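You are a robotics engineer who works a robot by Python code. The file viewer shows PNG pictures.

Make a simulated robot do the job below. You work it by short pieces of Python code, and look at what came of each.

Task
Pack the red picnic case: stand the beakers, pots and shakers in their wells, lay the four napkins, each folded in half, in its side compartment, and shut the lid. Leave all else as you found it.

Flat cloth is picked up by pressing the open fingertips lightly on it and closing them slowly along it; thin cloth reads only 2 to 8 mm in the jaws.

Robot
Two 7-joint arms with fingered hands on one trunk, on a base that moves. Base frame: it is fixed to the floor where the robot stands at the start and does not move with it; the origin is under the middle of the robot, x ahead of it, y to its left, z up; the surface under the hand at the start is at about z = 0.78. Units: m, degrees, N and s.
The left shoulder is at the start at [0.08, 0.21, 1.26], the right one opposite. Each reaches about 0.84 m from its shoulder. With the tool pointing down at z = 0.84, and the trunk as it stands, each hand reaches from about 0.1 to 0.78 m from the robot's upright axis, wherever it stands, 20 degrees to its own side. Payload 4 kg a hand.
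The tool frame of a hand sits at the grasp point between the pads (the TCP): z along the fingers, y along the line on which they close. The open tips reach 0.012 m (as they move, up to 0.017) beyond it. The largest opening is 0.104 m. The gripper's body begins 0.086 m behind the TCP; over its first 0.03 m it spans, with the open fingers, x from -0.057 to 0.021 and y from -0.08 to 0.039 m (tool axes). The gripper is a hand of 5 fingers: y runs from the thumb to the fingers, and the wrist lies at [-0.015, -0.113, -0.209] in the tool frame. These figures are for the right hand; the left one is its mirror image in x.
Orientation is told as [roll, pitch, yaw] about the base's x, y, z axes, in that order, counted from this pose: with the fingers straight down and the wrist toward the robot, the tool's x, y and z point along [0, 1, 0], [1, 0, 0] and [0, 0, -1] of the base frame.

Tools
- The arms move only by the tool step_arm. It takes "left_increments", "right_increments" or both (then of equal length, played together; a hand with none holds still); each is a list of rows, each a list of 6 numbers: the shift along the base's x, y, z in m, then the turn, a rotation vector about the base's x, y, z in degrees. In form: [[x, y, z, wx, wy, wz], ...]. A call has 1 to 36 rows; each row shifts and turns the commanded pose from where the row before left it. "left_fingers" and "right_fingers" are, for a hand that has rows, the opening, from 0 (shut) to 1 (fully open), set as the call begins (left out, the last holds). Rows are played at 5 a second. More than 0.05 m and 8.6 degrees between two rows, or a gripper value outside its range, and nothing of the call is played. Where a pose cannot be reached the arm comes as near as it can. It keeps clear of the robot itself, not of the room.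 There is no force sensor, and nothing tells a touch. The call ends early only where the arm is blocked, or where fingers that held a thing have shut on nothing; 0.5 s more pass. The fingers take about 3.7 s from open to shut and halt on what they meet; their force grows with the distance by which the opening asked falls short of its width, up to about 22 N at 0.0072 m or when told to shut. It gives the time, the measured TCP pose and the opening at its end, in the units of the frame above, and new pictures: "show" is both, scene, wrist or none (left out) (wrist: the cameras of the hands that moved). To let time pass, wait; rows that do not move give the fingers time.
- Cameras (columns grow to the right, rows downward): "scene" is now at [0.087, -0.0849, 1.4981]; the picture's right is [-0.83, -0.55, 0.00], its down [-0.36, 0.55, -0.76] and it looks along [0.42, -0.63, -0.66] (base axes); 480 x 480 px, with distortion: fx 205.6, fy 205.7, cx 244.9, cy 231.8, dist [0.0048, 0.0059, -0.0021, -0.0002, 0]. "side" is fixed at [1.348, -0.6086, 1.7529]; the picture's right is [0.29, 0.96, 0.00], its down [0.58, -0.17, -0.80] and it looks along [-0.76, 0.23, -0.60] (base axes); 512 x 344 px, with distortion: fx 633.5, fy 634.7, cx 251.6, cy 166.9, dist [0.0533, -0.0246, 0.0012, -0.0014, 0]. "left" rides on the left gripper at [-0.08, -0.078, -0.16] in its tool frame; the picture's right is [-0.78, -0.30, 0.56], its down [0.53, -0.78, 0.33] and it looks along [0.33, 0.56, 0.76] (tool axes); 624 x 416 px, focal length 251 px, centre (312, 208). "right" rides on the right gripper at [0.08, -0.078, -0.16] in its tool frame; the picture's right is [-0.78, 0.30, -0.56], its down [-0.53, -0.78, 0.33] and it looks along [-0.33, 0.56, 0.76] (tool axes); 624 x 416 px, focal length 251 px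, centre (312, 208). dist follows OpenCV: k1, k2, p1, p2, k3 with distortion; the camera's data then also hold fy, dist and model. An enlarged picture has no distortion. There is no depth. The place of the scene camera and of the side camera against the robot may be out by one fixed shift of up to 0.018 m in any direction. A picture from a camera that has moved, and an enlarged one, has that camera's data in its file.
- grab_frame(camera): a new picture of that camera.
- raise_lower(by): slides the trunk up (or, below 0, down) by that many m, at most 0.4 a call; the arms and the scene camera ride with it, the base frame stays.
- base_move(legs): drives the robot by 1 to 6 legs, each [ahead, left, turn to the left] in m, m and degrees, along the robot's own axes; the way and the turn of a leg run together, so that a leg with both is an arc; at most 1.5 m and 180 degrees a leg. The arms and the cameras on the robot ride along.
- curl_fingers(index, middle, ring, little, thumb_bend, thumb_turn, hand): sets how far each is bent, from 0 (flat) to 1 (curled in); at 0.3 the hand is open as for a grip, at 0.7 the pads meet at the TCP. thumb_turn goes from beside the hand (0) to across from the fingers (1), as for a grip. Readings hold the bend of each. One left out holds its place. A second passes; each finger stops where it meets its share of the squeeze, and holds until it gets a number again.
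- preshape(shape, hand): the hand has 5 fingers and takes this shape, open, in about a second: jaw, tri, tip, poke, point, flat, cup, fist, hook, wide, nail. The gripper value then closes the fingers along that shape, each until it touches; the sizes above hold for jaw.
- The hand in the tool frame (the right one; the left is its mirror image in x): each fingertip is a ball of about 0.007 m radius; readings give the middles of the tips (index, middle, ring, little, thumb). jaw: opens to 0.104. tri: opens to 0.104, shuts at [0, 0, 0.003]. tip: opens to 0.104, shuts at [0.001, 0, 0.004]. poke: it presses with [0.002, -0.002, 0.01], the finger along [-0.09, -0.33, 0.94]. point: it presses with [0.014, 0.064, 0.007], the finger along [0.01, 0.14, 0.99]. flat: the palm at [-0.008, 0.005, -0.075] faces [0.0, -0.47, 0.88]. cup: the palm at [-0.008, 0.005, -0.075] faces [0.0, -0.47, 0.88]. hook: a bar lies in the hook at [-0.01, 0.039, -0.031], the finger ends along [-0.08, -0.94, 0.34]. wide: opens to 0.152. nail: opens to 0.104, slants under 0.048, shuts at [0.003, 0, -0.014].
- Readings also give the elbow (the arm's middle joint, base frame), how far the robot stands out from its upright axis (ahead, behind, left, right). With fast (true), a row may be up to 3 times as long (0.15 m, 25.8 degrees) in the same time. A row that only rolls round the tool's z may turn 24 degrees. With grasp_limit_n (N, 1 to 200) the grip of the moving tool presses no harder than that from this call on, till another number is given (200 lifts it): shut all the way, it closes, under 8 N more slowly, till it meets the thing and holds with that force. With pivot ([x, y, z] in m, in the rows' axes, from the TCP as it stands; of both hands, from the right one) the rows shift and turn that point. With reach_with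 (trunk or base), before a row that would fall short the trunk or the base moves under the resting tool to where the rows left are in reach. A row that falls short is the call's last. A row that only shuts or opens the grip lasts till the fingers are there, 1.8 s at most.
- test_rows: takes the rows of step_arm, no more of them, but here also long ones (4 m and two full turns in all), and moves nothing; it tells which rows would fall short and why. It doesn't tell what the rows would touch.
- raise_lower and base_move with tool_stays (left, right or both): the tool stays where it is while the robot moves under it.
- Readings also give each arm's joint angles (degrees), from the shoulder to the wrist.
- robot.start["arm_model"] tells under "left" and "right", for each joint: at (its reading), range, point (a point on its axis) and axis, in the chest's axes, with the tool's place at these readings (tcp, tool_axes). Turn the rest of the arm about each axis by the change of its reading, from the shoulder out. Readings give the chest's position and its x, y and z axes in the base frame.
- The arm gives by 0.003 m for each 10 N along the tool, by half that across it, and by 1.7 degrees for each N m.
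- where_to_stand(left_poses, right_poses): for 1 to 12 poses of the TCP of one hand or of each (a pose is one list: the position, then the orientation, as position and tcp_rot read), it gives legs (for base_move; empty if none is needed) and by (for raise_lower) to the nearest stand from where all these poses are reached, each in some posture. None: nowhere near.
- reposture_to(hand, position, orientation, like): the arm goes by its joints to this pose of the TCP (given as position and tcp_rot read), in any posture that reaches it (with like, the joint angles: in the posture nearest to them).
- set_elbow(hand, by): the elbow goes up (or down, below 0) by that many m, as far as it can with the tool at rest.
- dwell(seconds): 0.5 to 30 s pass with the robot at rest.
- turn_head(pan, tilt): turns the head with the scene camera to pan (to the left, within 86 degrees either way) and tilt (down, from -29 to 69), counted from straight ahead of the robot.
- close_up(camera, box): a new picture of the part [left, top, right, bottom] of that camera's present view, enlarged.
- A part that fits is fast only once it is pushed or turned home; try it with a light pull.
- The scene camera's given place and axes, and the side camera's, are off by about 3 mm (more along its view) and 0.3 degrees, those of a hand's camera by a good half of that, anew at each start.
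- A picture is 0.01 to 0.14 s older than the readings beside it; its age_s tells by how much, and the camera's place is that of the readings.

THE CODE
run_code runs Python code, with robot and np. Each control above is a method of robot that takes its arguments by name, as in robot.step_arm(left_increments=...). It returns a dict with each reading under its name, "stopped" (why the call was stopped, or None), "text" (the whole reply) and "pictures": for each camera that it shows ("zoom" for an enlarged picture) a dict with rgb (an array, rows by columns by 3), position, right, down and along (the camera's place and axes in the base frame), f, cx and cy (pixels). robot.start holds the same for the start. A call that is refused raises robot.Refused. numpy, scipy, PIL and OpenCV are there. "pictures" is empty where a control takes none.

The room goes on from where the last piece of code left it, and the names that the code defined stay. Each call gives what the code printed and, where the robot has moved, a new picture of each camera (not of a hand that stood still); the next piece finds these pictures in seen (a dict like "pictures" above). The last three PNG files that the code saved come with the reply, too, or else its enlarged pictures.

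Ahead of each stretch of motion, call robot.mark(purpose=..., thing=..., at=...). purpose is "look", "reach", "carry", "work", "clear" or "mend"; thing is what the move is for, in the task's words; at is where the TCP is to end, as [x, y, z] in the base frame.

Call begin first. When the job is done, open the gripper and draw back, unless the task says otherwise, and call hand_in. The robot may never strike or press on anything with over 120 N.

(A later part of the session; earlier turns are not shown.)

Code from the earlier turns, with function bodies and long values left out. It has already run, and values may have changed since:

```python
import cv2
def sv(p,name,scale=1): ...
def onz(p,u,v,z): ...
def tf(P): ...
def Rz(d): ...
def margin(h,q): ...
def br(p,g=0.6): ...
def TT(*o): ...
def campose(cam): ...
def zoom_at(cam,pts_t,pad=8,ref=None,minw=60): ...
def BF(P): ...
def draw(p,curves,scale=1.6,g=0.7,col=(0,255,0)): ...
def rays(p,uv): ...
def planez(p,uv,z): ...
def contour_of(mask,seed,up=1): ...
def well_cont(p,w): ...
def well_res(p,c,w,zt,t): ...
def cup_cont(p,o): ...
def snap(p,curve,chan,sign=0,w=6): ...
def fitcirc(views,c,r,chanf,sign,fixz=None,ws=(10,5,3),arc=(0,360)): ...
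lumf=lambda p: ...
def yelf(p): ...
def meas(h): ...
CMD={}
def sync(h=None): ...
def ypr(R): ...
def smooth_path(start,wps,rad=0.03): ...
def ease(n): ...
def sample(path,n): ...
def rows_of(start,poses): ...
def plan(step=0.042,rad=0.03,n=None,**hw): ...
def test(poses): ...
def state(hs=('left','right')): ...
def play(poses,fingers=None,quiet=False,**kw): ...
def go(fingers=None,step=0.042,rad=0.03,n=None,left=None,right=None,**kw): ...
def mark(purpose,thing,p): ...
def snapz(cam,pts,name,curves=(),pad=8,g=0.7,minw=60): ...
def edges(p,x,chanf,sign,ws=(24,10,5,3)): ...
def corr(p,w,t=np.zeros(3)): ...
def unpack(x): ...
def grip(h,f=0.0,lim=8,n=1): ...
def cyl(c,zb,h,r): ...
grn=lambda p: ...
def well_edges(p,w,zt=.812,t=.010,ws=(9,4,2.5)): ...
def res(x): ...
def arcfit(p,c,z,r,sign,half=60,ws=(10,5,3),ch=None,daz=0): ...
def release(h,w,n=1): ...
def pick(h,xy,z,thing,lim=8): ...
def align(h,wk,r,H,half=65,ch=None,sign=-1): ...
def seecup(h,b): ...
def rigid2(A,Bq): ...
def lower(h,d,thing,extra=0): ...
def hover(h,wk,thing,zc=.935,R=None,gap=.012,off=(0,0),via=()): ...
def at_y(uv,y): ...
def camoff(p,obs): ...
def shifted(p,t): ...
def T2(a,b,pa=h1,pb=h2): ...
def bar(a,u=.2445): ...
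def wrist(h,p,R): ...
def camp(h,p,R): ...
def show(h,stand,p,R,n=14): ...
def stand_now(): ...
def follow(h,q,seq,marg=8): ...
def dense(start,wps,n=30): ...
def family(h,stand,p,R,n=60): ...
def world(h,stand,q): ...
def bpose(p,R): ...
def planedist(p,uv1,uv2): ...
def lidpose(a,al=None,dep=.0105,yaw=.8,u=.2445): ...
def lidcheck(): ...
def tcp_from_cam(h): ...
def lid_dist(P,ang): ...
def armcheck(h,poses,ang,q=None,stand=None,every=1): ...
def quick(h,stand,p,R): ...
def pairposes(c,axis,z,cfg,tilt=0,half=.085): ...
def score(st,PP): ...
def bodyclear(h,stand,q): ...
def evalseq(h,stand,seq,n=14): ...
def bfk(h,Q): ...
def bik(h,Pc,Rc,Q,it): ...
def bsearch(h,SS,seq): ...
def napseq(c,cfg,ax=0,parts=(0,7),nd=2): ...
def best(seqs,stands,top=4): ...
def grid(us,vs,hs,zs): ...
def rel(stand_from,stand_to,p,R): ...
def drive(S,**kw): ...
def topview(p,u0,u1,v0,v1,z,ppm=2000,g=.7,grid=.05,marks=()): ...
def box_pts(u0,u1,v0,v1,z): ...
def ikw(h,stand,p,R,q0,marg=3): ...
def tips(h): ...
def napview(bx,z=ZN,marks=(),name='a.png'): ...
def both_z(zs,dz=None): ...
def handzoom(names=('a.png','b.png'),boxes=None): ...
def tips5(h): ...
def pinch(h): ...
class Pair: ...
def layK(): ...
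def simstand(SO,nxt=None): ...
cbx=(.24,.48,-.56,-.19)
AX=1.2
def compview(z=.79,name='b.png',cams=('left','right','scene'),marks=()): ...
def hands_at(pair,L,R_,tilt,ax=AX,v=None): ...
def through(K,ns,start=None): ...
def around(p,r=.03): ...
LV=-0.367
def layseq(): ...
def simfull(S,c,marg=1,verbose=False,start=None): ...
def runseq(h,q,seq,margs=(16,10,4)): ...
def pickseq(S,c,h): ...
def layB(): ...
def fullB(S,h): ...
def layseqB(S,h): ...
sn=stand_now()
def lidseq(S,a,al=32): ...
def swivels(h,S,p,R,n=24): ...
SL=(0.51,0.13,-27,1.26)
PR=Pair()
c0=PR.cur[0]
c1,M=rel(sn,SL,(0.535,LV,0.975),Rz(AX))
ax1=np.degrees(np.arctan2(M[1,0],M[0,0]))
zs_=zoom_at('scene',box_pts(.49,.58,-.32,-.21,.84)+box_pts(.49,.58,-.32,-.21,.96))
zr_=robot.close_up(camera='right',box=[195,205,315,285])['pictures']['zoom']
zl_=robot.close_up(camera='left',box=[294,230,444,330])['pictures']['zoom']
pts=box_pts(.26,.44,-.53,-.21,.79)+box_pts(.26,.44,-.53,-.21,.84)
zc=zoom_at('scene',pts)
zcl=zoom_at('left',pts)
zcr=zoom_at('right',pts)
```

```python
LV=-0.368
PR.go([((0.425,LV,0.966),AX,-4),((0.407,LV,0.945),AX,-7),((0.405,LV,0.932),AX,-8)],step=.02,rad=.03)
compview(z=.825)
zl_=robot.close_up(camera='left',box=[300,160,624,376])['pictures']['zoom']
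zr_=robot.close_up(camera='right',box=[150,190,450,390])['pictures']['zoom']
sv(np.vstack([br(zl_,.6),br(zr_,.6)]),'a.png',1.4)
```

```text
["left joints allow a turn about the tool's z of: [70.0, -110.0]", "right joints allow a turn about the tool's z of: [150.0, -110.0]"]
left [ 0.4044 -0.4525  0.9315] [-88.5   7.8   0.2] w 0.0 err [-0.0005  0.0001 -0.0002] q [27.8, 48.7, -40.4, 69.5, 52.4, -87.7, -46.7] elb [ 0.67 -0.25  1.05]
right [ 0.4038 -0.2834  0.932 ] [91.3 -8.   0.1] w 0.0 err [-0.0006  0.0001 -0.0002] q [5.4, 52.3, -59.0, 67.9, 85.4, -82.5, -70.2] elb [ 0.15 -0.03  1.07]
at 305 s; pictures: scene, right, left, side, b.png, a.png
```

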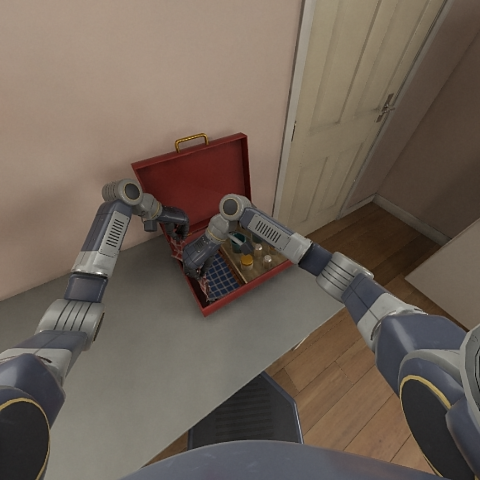

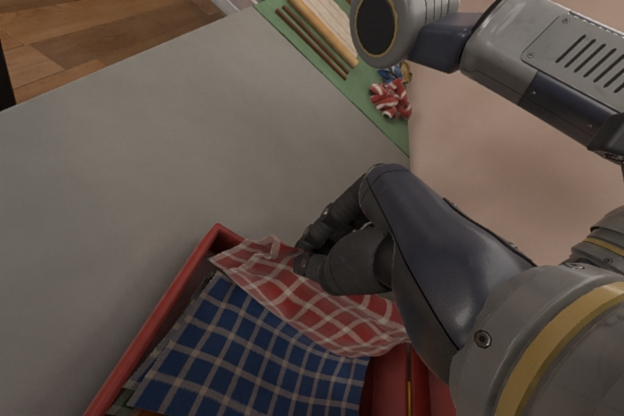

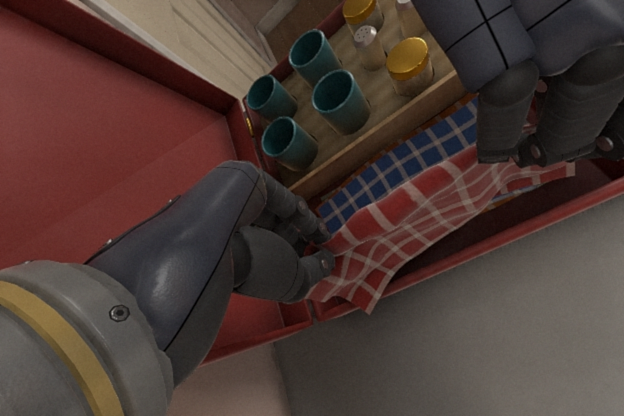

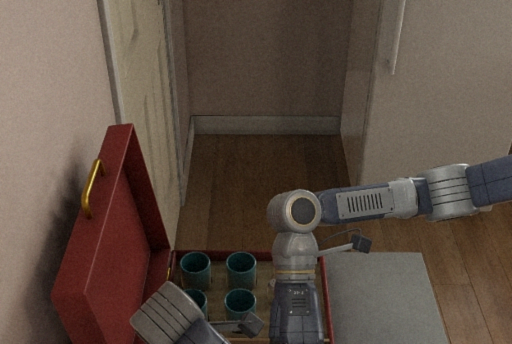

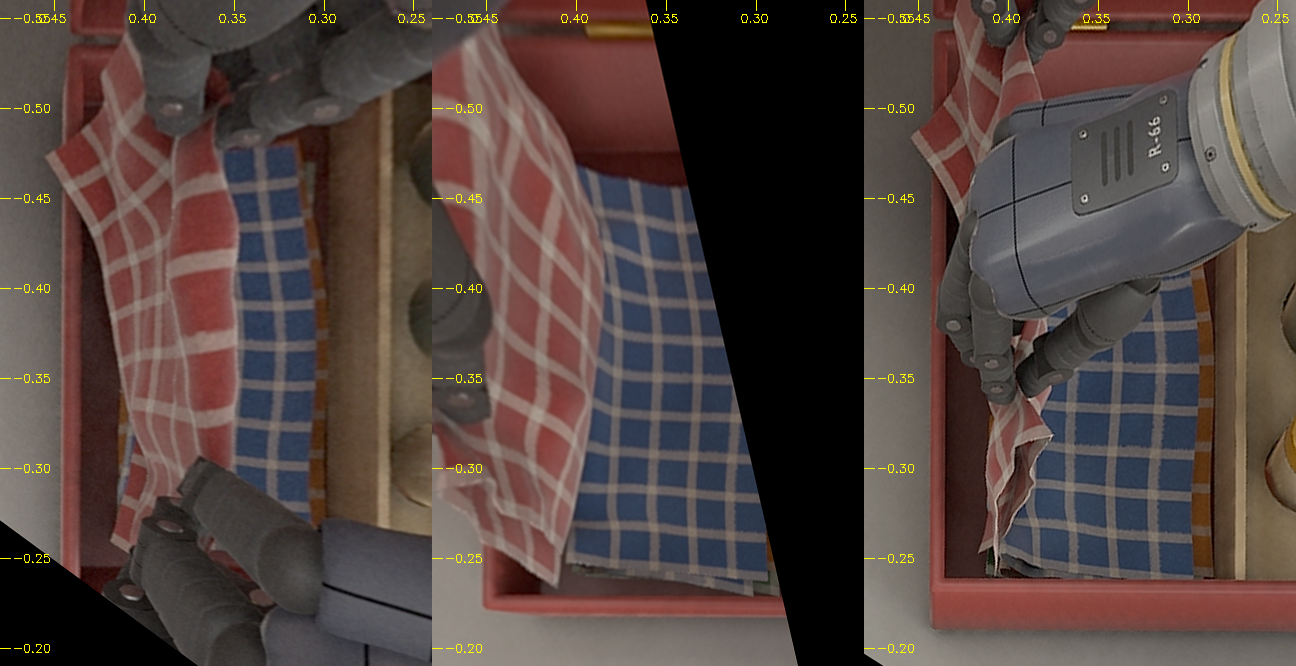

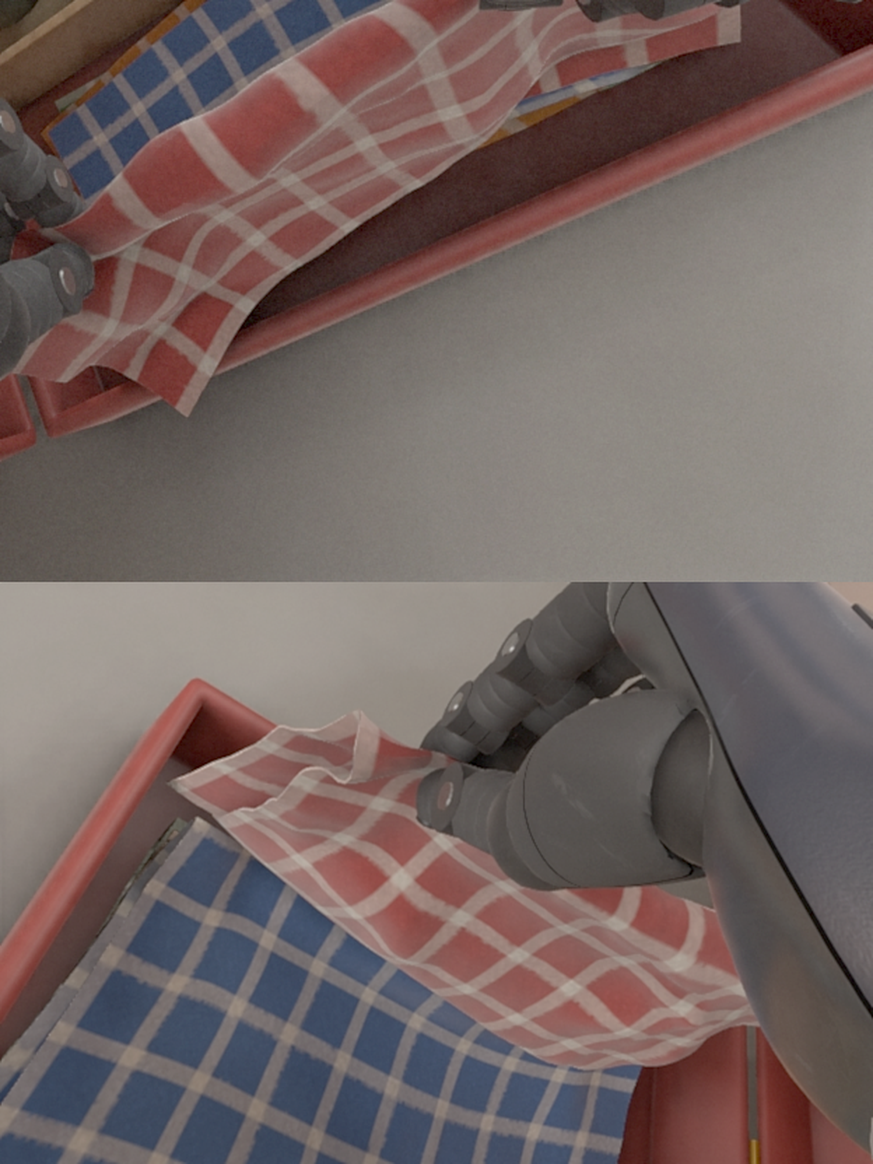

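```python
K=[hands_at(PR,(0.384,0.930),(0.399,0.925),-8),hands_at(PR,(0.370,0.914),(0.388,0.910),-10)]
play(through(K,[3,2]))
compview(z=.825)
zl_=robot.close_up(camera='left',box=[300,160,624,376])['pictures']['zoom']
zr_=robot.close_up(camera='right',box=[150,190,450,390])['pictures']['zoom']
sv(np.vstack([br(zl_,.6),br(zr_,.6)]),'a.png',1.4)
```

```text
["left joints allow a turn about the tool's z of: [50.0, -100.0]", "right joints allow a turn about the tool's z of: [160.0, -100.0]"]
left [ 0.3698 -0.4526  0.914 ] [-88.5   9.7   0.3] w 0.0 err [-0.0001 -0.0001  0.0003] q [21.7, 50.5, -41.2, 63.1, 50.6, -83.6, -44.8] elb [ 0.65 -0.26  1.06]
right [ 0.3869 -0.2832  0.9105] [ 91.3 -10.   -0. ] w 0.0 err [-0.0005  0.0002  0.0003] q [7.4, 49.8, -58.3, 64.9, 86.1, -82.7, -76.1] elb [ 0.14 -0.02  1.06]
at 307 s; pictures: scene, right, left, side, b.png, a.png
```

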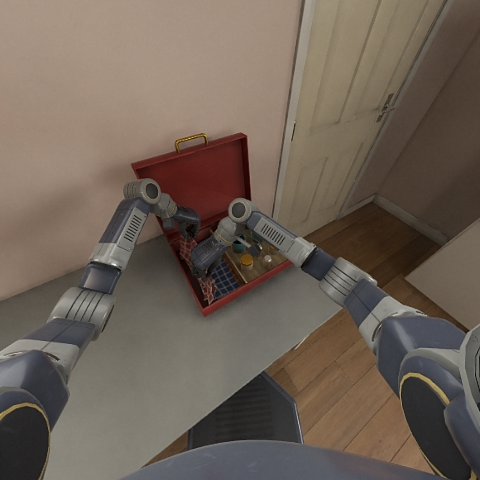

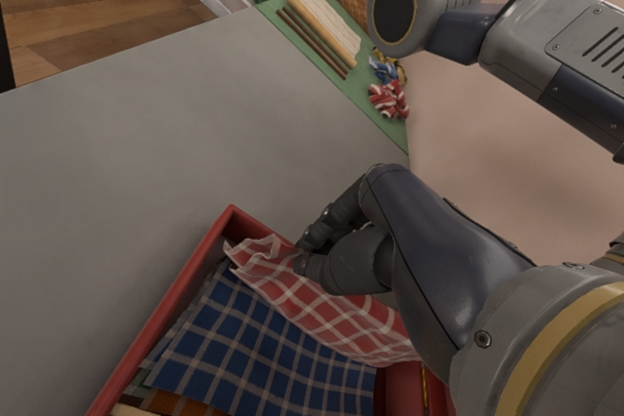

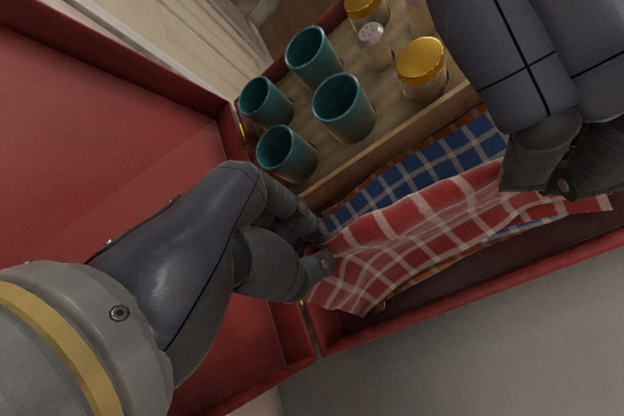

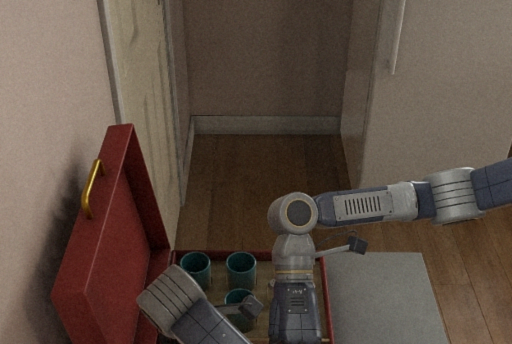

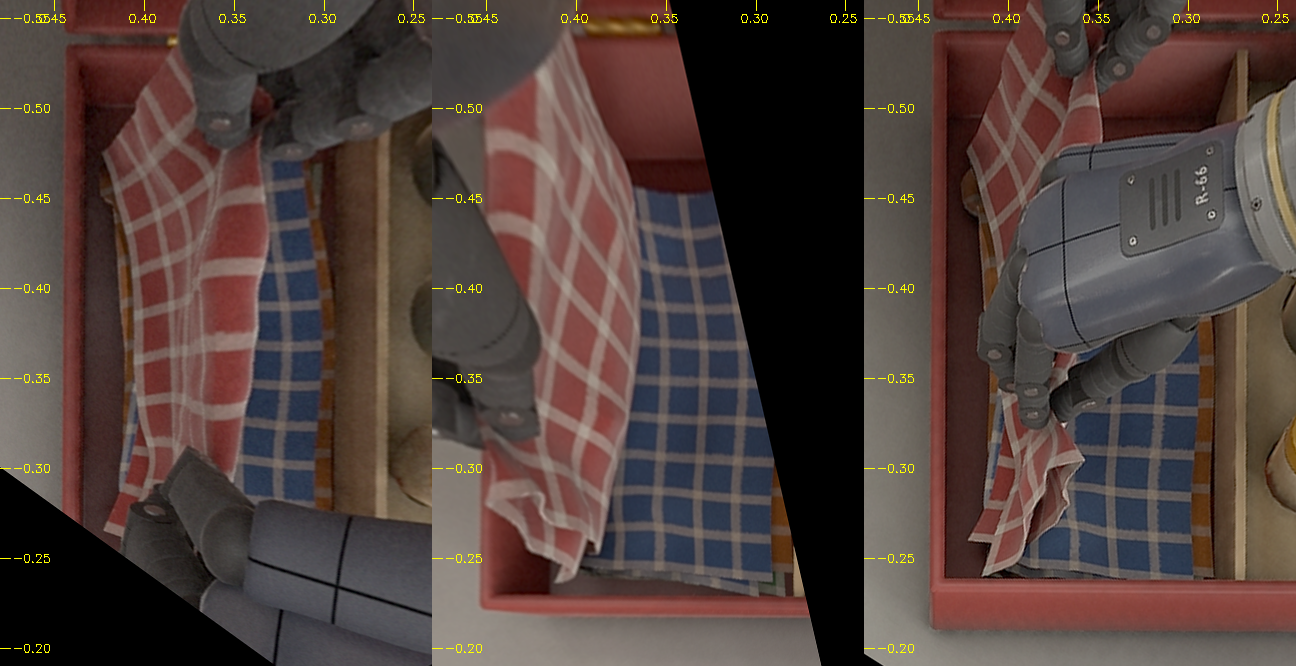

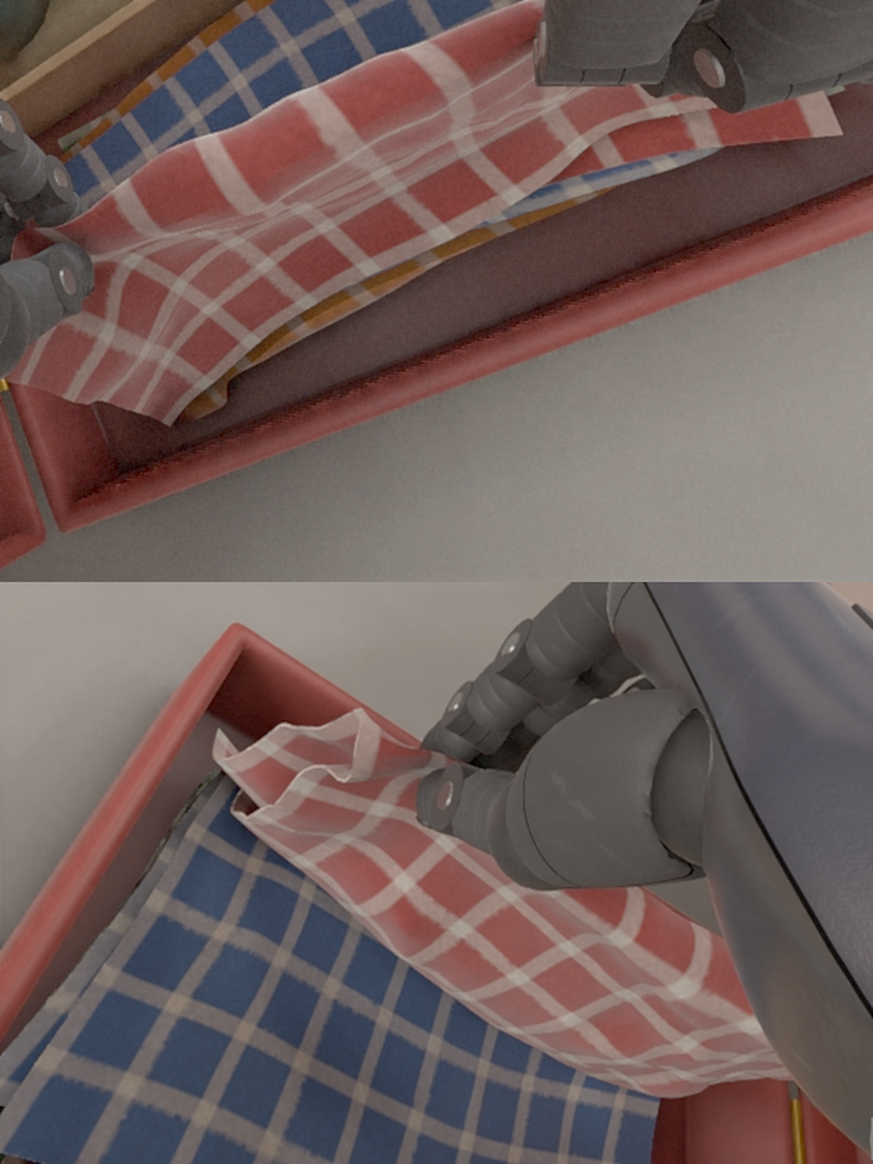

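```python
K=[hands_at(PR,(0.354,0.892),(0.368,0.890),-13),hands_at(PR,(0.338,0.868),(0.345,0.866),-16),hands_at(PR,(0.326,0.850),(0.327,0.848),-18)]
pl=through(K,[2,2,2]);tx=test(pl);assert 'every row' in tx,tx
play(pl)
compview(z=.815)
zl_=robot.close_up(camera='left',box=[300,160,624,376])['pictures']['zoom']
zr_=robot.close_up(camera='right',box=[150,190,450,390])['pictures']['zoom']
sv(np.vstack([br(zl_,.6),br(zr_,.6)]),'a.png',1.4)
```

```text
["left joints allow a turn about the tool's z of: [20.0, -110.0]", "right joints allow a turn about the tool's z of: [260.0, -70.0]"]
left [ 0.3251 -0.4523  0.8497] [-88.5  17.6   0.2] w 0.0 err [-0.0008  0.0002  0.0003] q [8.7, 54.8, -43.2, 43.1, 47.2, -74.7, -44.1] elb [ 0.6  -0.26  1.07]
right [ 0.326  -0.2833  0.8482] [ 91.5 -18.2  -0.3] w 0.0 err [-0.0004  0.0002 -0.0002] q [10.1, 46.6, -53.8, 47.2, 91.7, -86.3, -98.7] elb [0.14 0.   1.04]
at 309 s; pictures: scene, right, left, side, b.png, a.png
```

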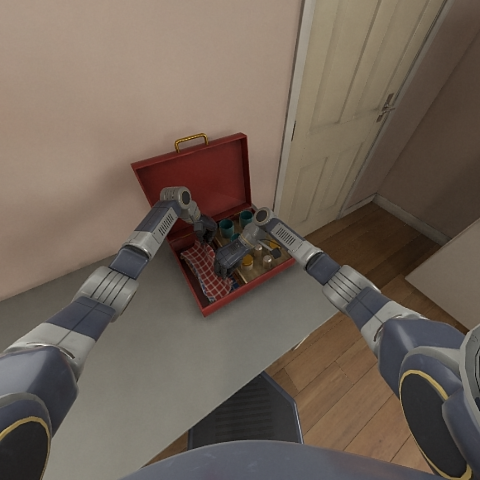

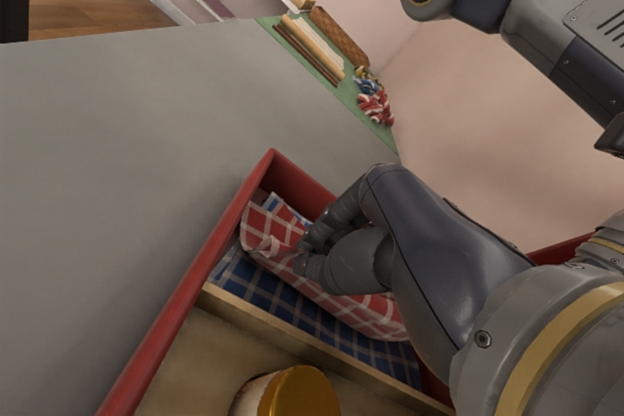

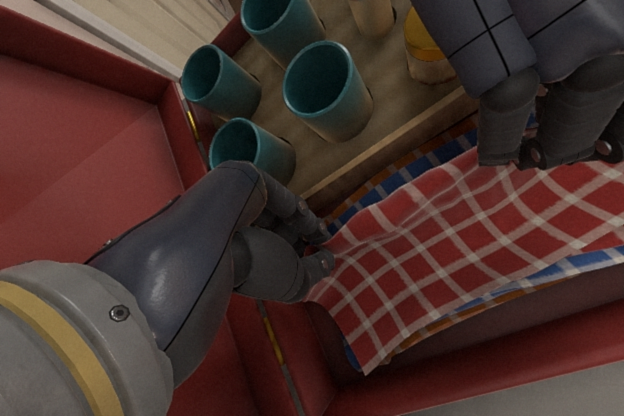

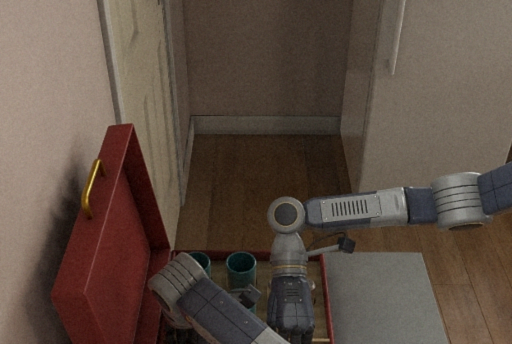

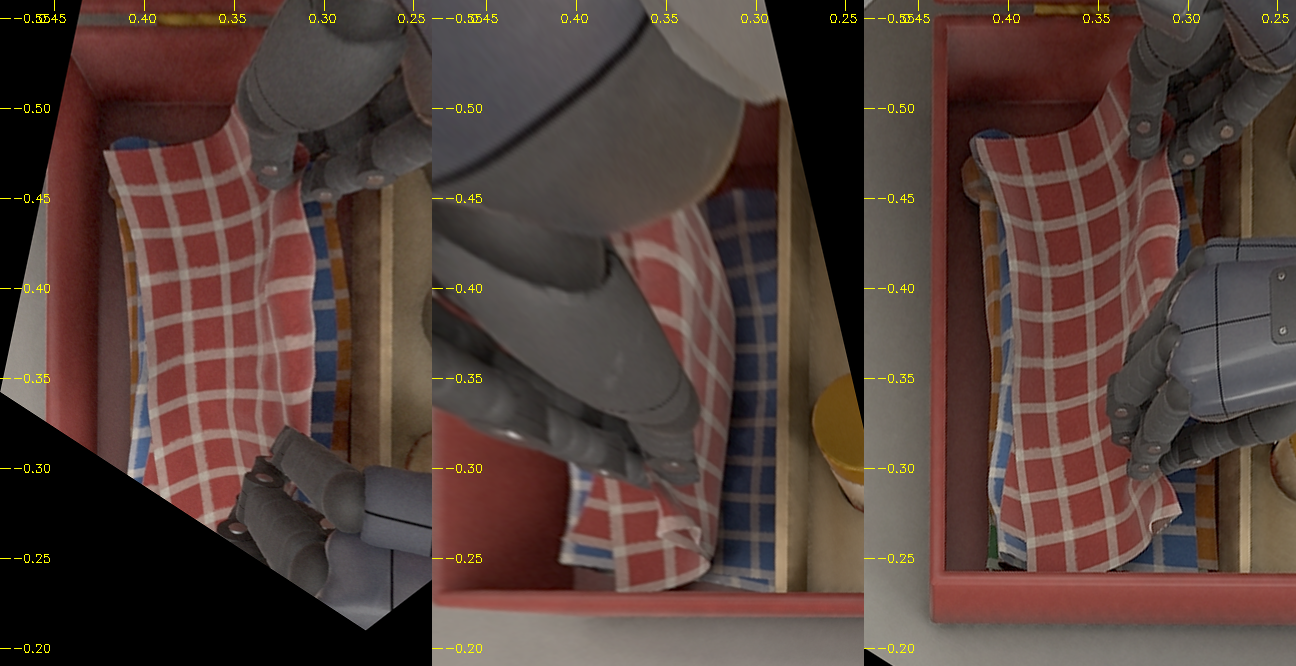

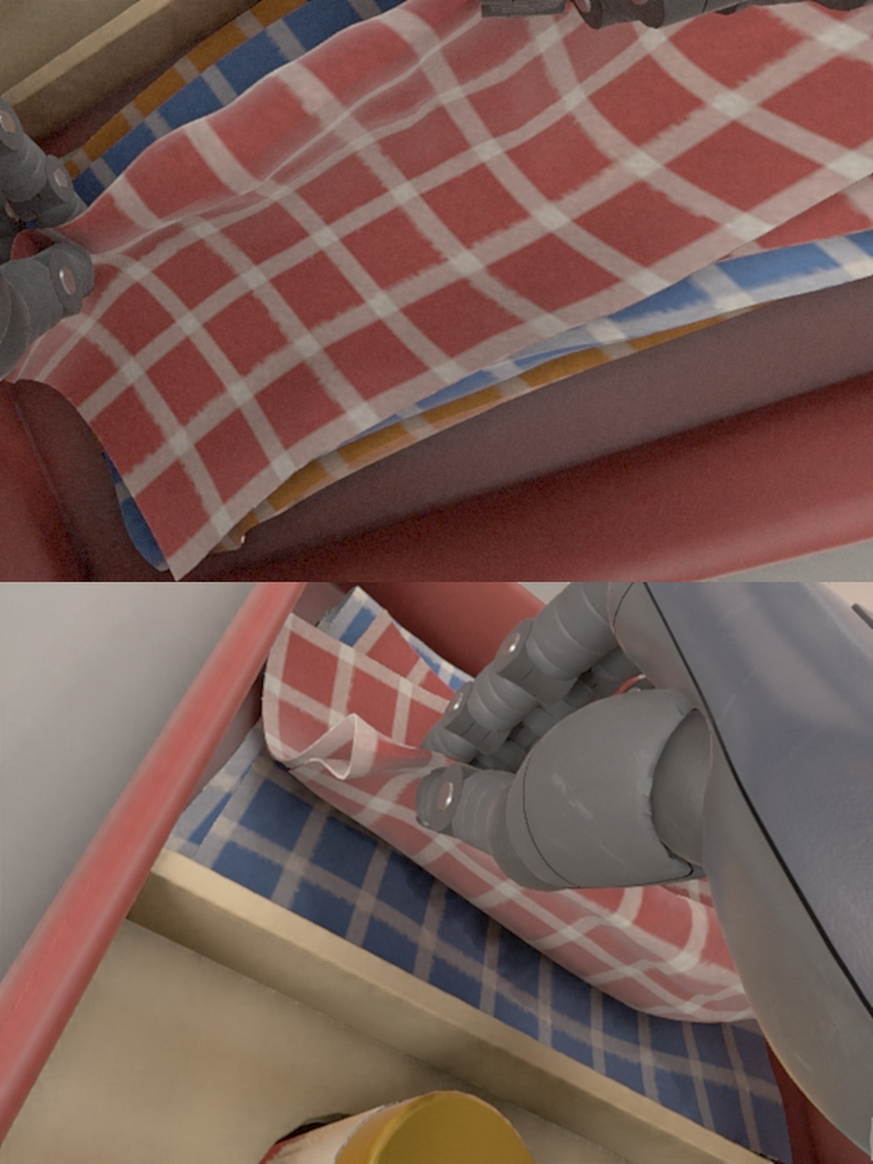

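```python
K=[hands_at(PR,(0.316,0.843),(0.312,0.841),-18)]
pl=through(K,[2]);tx=test(pl);assert 'every row' in tx,tx
play(pl)
mark('clear','red napkin',(0.29,-0.283,0.93))
r=play({h:[CMD[h]] for h in ('left','right')},fingers={'left':0.026/0.104,'right':0.026/0.104})
if r['stopped']: sync()
d=[(-0.006,0.006),(-0.012,0.016),(-0.017,0.032),(-0.019,0.053),(-0.019,0.074),(-0.017,0.088)]
play({h:[(CMD[h][0]+[a,0,b],CMD[h][1]) for a,b in d] for h in ('left','right')})
a=campose('left');b=campose('right')
sv(np.vstack([br(a,.7),br(b,.7)]),'a.png')
compview(z=.812)
```

```text
["left joints allow a turn about the tool's z of: [20.0, -120.0]", "right joints allow a turn about the tool's z of: [270.0, -70.0]"]
left [ 0.3164 -0.4523  0.8416] [-88.5  17.6   0.1] w 0.0 err [ 0.0005  0.0002 -0.0008] q [6.7, 55.5, -42.9, 39.6, 47.6, -72.7, -44.7] elb [ 0.59 -0.26  1.08]
right [ 0.311  -0.2824  0.841 ] [ 91.6 -18.2  -0.3] w 0.0 err [-0.0004  0.001  -0.0004] q [10.9, 47.5, -54.9, 44.3, 93.0, -86.8, -101.5] elb [0.14 0.   1.05]
["left joints allow a turn about the tool's z of: [20.0, -120.0]", "right joints allow a turn about the tool's z of: [270.0, -70.0]"]
left [ 0.3165 -0.4532  0.8426] [-88.4  17.6   0.2] w 0.0245 err [ 0.0006 -0.0007  0.0002] q [6.7, 55.6, -42.9, 39.6, 47.6, -72.6, -44.7] elb [ 0.59 -0.26  1.08]
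right [ 0.3117 -0.2825  0.8414] [ 91.5 -18.2  -0.3] w 0.0248 err [0.0004 0.001  0.    ] q [11.0, 47.4, -54.9, 44.4, 92.9, -86.8, -101.4] elb [0.14 0.   1.05]
["left joints allow a turn about the tool's z of: [30.0, -120.0]", "right joints allow a turn about the tool's z of: [170.0, -90.0]"]
left [ 0.2991 -0.4526  0.9303] [-88.5  17.6   0.2] w 0.0243 err [ 0.0002 -0.0001 -0.0001] q [6.6, 62.8, -43.3, 45.5, 49.9, -82.6, -38.4] elb [ 0.58 -0.28  1.11]
right [ 0.294  -0.2828  0.9297] [ 91.5 -18.2  -0.3] w 0.0248 err [-0.0004  0.0006  0.0003] q [16.2, 52.3, -54.0, 56.4, 95.0, -93.2, -89.4] elb [0.12 0.   1.06]
at 314 s; pictures: scene, right, left, side, a.png, b.png
```

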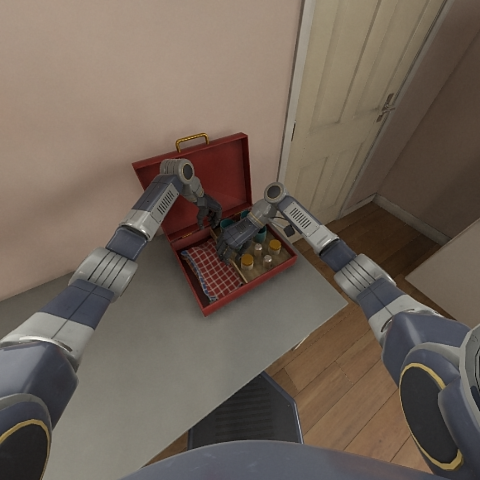

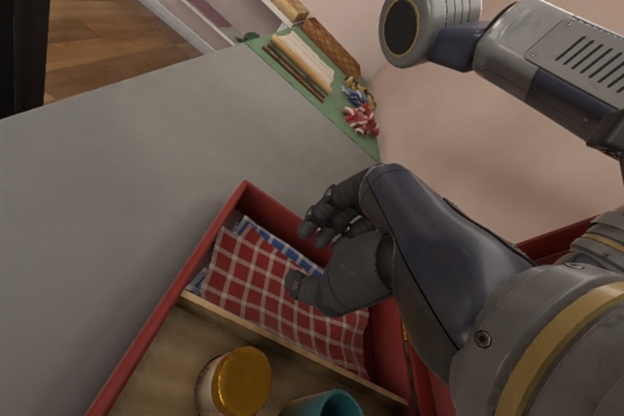

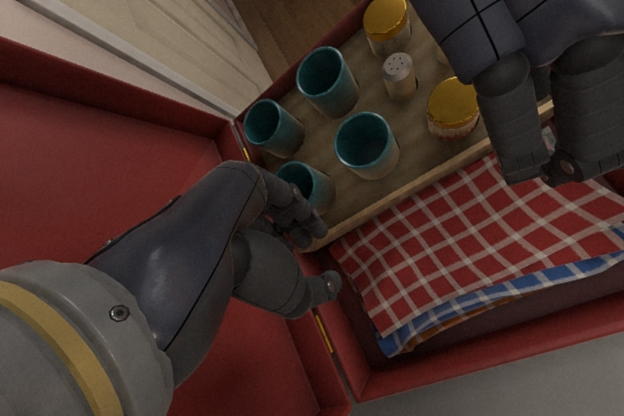

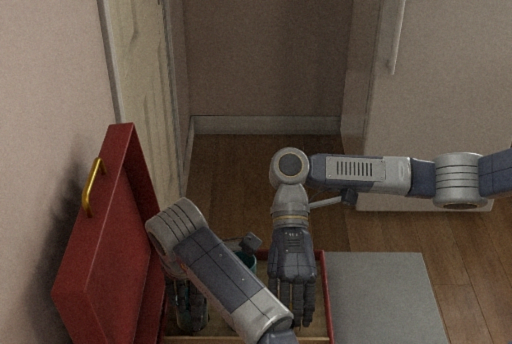

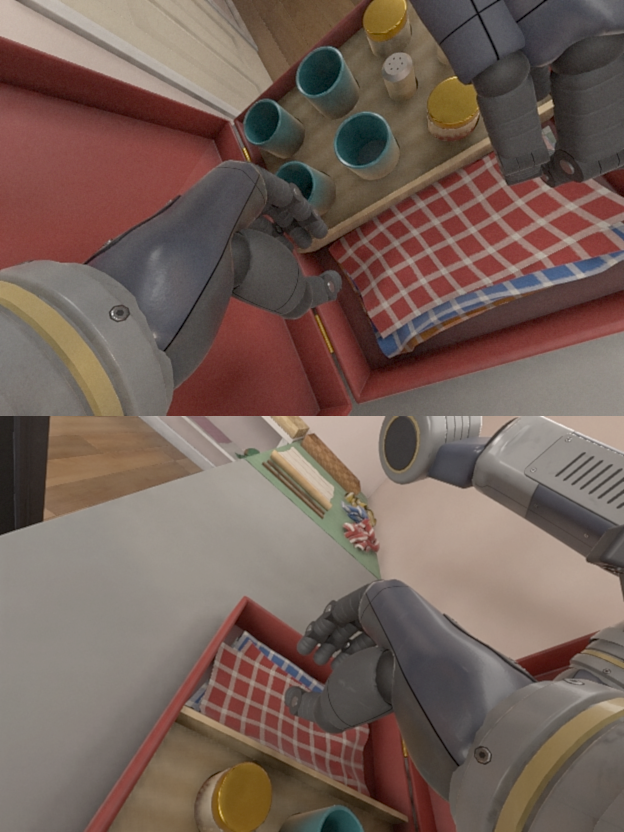

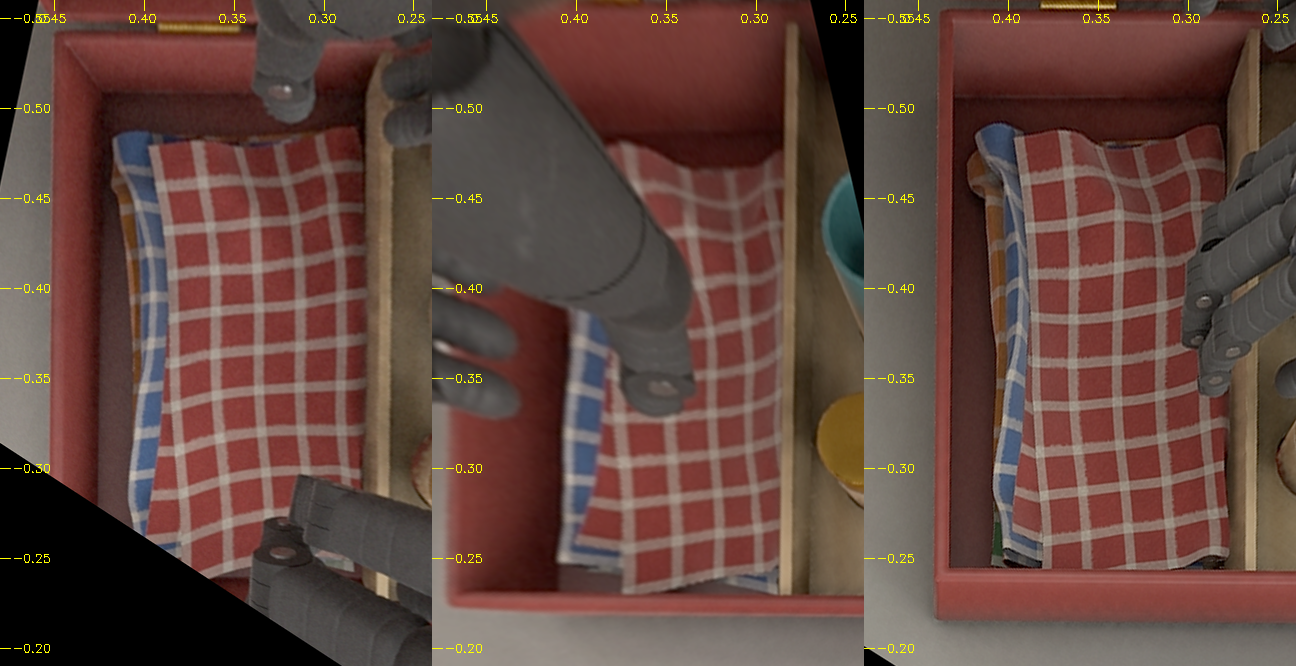

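```python
pn=box_pts(.36,.42,-.28,-.22,.80)+box_pts(.36,.42,-.28,-.22,.83)
pf=box_pts(.36,.42,-.50,-.45,.80)+box_pts(.36,.42,-.50,-.45,.83)
Zr=zoom_at('right',pn);Zs=zoom_at('scene',pn,minw=40);Zl=zoom_at('left',pf);Zsf=zoom_at('scene',pf,minw=40)
sv(br(Zr,.6),'a.png',1.5);sv(np.hstack([br(Zs,.6),br(Zsf,.6)]),'b.png',1.5);sv(br(Zl,.6),'c.png',1.5)
```

```text
at 314 s; pictures: a.png, b.png, c.png
```

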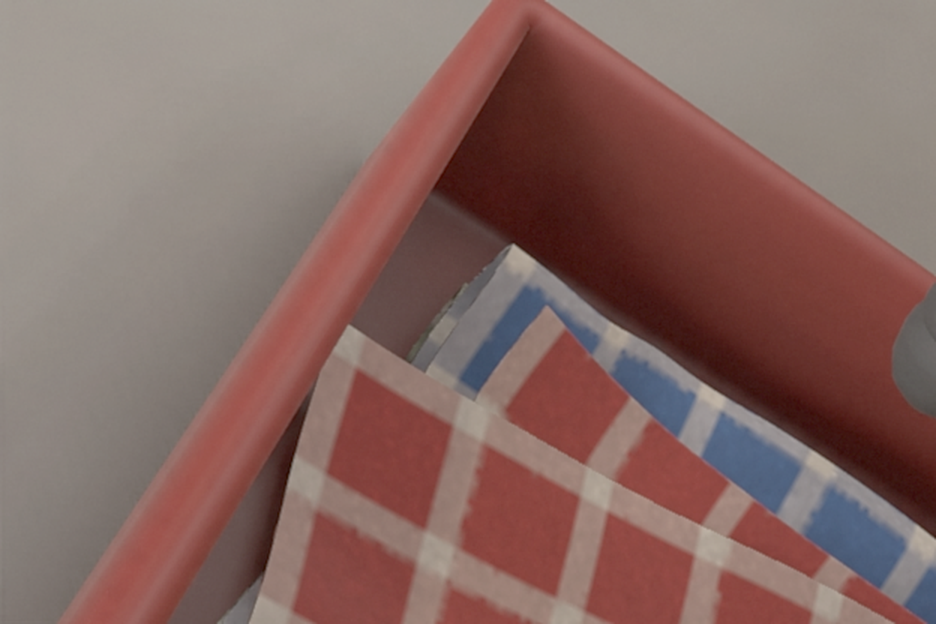

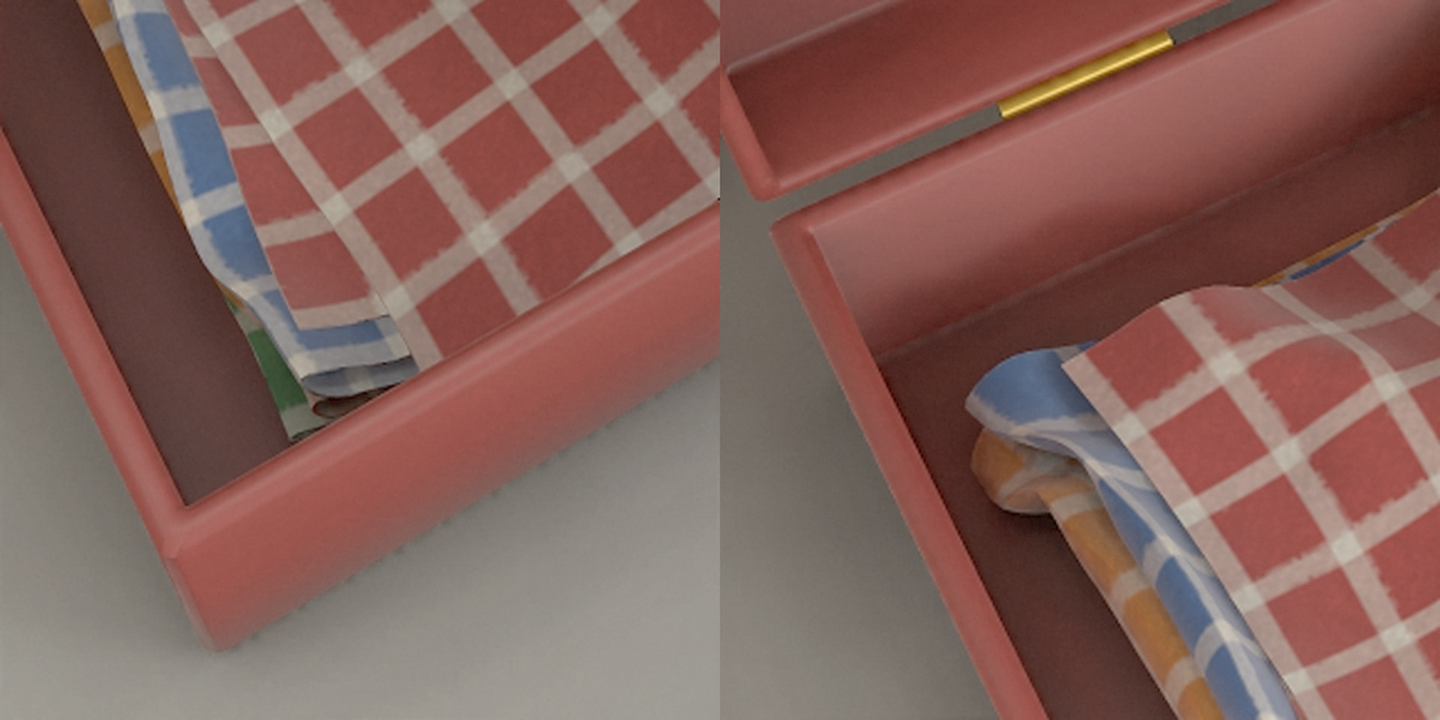

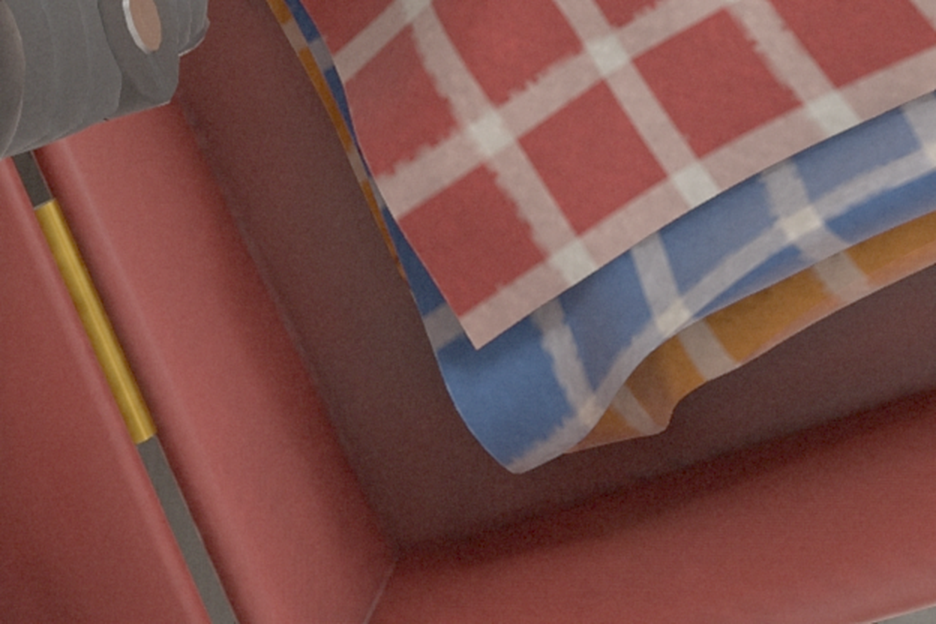

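```python
print('bottom near',TT((Zr,549/1.5,307/1.5),(Zs,300/1.5,331/1.5)))
print('blue near',TT((Zr,513/1.5,243/1.5),(Zs,303/1.5,376/1.5)))
print('top 1st cross',TT((Zr,472/1.5,418/1.5),(Zs,395/1.5,300/1.5)))
print('top far',TT((Zl,478/1.5,349/1.5),(Zsf,(1063-720)/1.5,361/1.5)))
print('far cross',TT((Zl,487/1.5,133/1.5),(Zsf,(1225-720)/1.5,367/1.5)))
for z in (.812,.82): print(z,tf(onz(Zr,348/1.5,325/1.5,z)))
pf=box_pts(.27,.42,-.50,-.42,.80)+box_pts(.27,.42,-.50,-.42,.83)
Zl2=zoom_at('left',pf);Zr2=zoom_at('right',pf);Zs2=zoom_at('scene',pf,minw=40)
sv(br(Zl2,.6),'a.png',1.6);sv(br(Zr2,.6),'b.png',1.6);sv(br(Zs2,.6),'c.png',1.8)
```

```text
bottom near (array([ 0.3977, -0.2606,  0.8162]), [0.0019, 0.0019])
blue near (array([ 0.4016, -0.2493,  0.8212]), [0.0023, 0.0023])
top 1st cross (array([ 0.3772, -0.26  ,  0.8053]), [0.0027, 0.0027])
top far (array([ 0.3959, -0.4748,  0.8228]), [0.0008, 0.0008])
far cross (array([ 0.3668, -0.4565,  0.8207]), [0.0008, 0.0008])
0.812 [ 0.3736 -0.231   0.812 ]
0.82 [ 0.3668 -0.2302  0.82  ]
at 314 s; pictures: a.png, b.png, c.png
```

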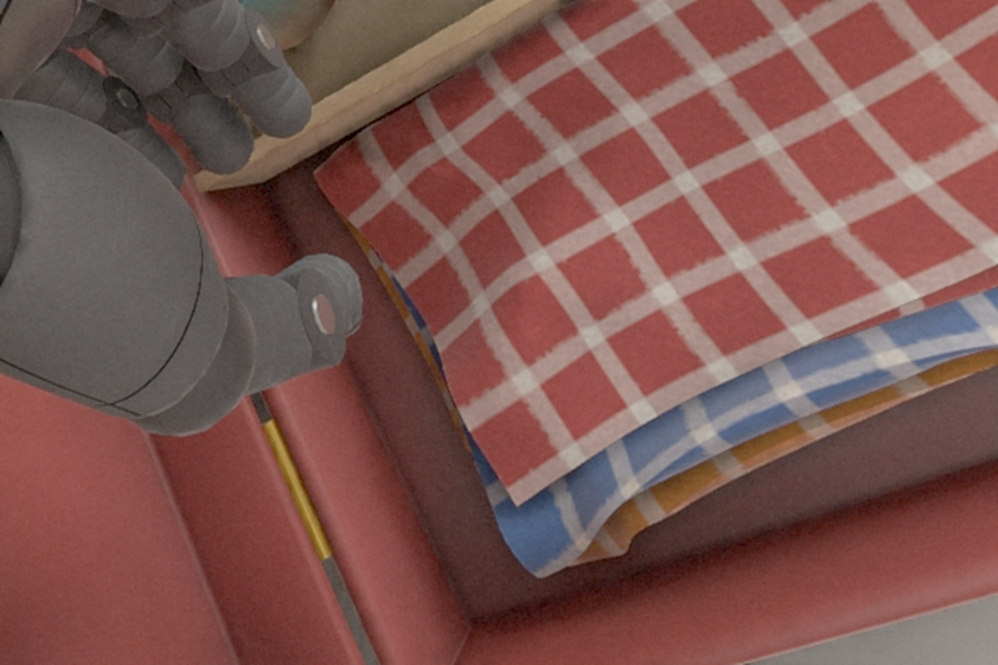

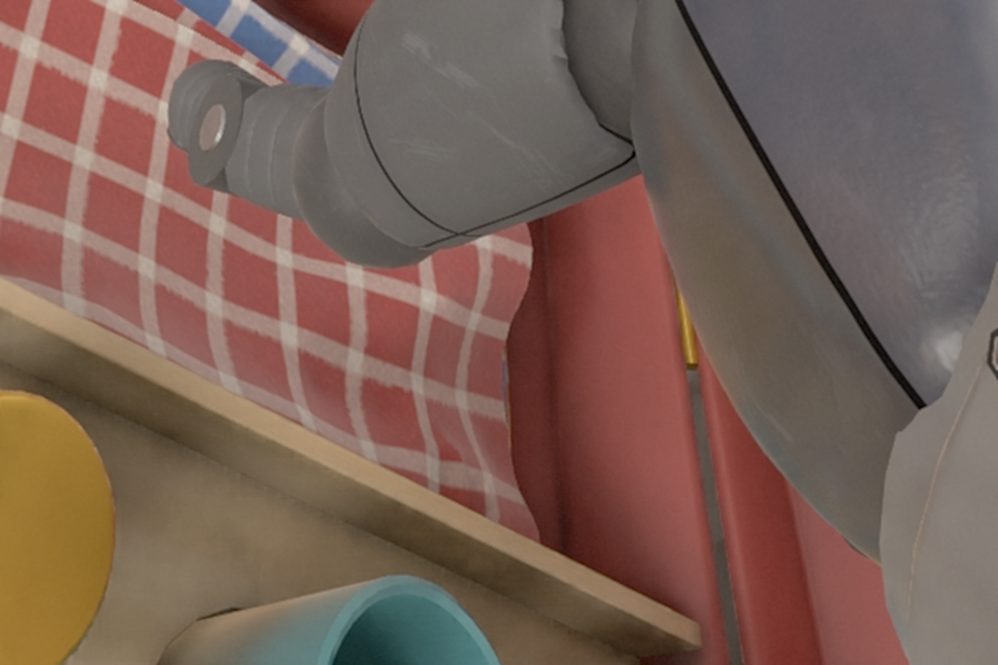

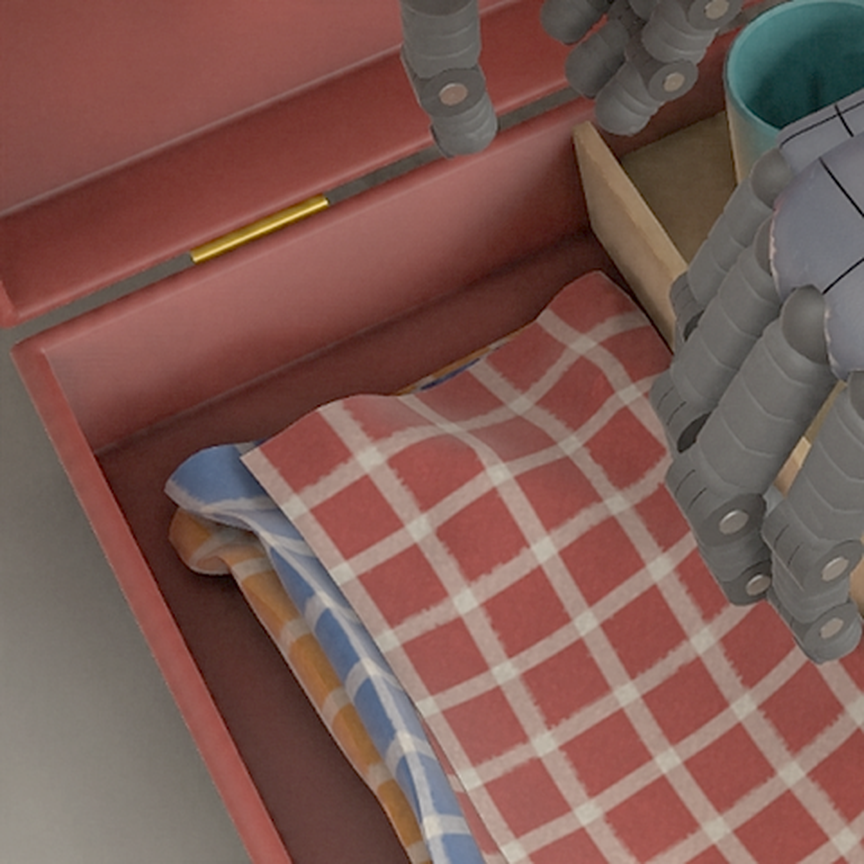

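```python
pts=box_pts(.27,.42,-.50,-.22,.80)+box_pts(.27,.42,-.50,-.22,.83)
ZL=zoom_at('left',pts);ZR=zoom_at('right',pts);ZS=zoom_at('scene',pts)
def gray(p,z,bx_,ppm=1500):
    im=topview(p,*bx_,z,ppm=ppm,grid=0).astype(np.float32);g=im[...,1]/(im.sum(2)+10);return g
def sweep(A,B,bx_,zs=np.arange(.79,.84,.001),ppm=1500,sg=14):
    S=[]
    for z in zs:
        a=gray(A,z,bx_,ppm);b=gray(B,z,bx_,ppm);G=lambda x:cv2.GaussianBlur(x,(0,0),sg)
        a=a-G(a);b=b-G(b);S.append(G(a*b)/np.sqrt(G(a*a)*G(b*b)+1e-12))
    S=np.array(S);return zs[S.argmax(0)],S.max(0)
b_=(.27,.42,-.50,-.22)
for nm,(A,B) in {'LR':(ZL,ZR),'LS':(ZL,ZS),'RS':(ZR,ZS)}.items():
    Z,C=sweep(A,B,b_);print(nm)
    for v in (-.46,-.44,-.40,-.36,-.32,-.29,-.27):
        print(v,[('%.3f'%Z[int((v-b_[2])*1500),int((b_[1]-u)*1500)] if C[int((v-b_[2])*1500),int((b_[1]-u)*1500)]>.7 else '  -  ') for u in (.29,.305,.32,.335,.35,.365,.38)])
```

```text
LR
-0.46 ['  -  ', '  -  ', '  -  ', '  -  ', '  -  ', '  -  ', '  -  ']
-0.44 ['  -  ', '0.800', '0.801', '  -  ', '0.806', '  -  ', '  -  ']
-0.4 ['  -  ', '0.799', '0.799', '  -  ', '  -  ', '  -  ', '  -  ']
-0.36 ['  -  ', '0.796', '0.793', '0.791', '  -  ', '  -  ', '  -  ']
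-0.32 ['  -  ', '0.798', '0.794', '0.792', '0.792', '0.794', '0.801']
-0.29 ['  -  ', '  -  ', '0.793', '0.793', '0.794', '0.796', '0.800']
-0.27 ['  -  ', '  -  ', '  -  ', '0.794', '0.795', '0.797', '  -  ']
LS
-0.46 ['  -  ', '0.813', '0.810', '  -  ', '  -  ', '  -  ', '0.821']
-0.44 ['  -  ', '0.814', '0.814', '0.816', '0.819', '0.815', '0.814']
-0.4 ['  -  ', '  -  ', '0.809', '0.807', '0.804', '0.806', '0.808']
-0.36 ['  -  ', '0.807', '0.803', '0.802', '0.802', '0.803', '0.808']
-0.32 ['0.814', '0.808', '0.803', '0.801', '0.802', '0.803', '0.808']
-0.29 ['  -  ', '  -  ', '0.802', '0.802', '0.802', '0.805', '0.809']
-0.27 ['  -  ', '  -  ', '  -  ', '0.802', '0.803', '0.806', '  -  ']
RS
-0.46 ['  -  ', '  -  ', '  -  ', '  -  ', '  -  ', '  -  ', '  -  ']
-0.44 ['  -  ', '  -  ', '  -  ', '  -  ', '  -  ', '  -  ', '  -  ']
-0.4 ['  -  ', '  -  ', '  -  ', '  -  ', '  -  ', '  -  ', '  -  ']
-0.36 ['  -  ', '  -  ', '  -  ', '  -  ', '  -  ', '  -  ', '  -  ']
-0.32 ['  -  ', '  -  ', '  -  ', '  -  ', '  -  ', '  -  ', '  -  ']
-0.29 ['  -  ', '  -  ', '  -  ', '  -  ', '  -  ', '  -  ', '  -  ']
-0.27 ['  -  ', '  -  ', '  -  ', '  -  ', '  -  ', '  -  ', '  -  ']
at 314 s; pictures: 749_zoom.png, 751_zoom.png, 753_zoom.png
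```

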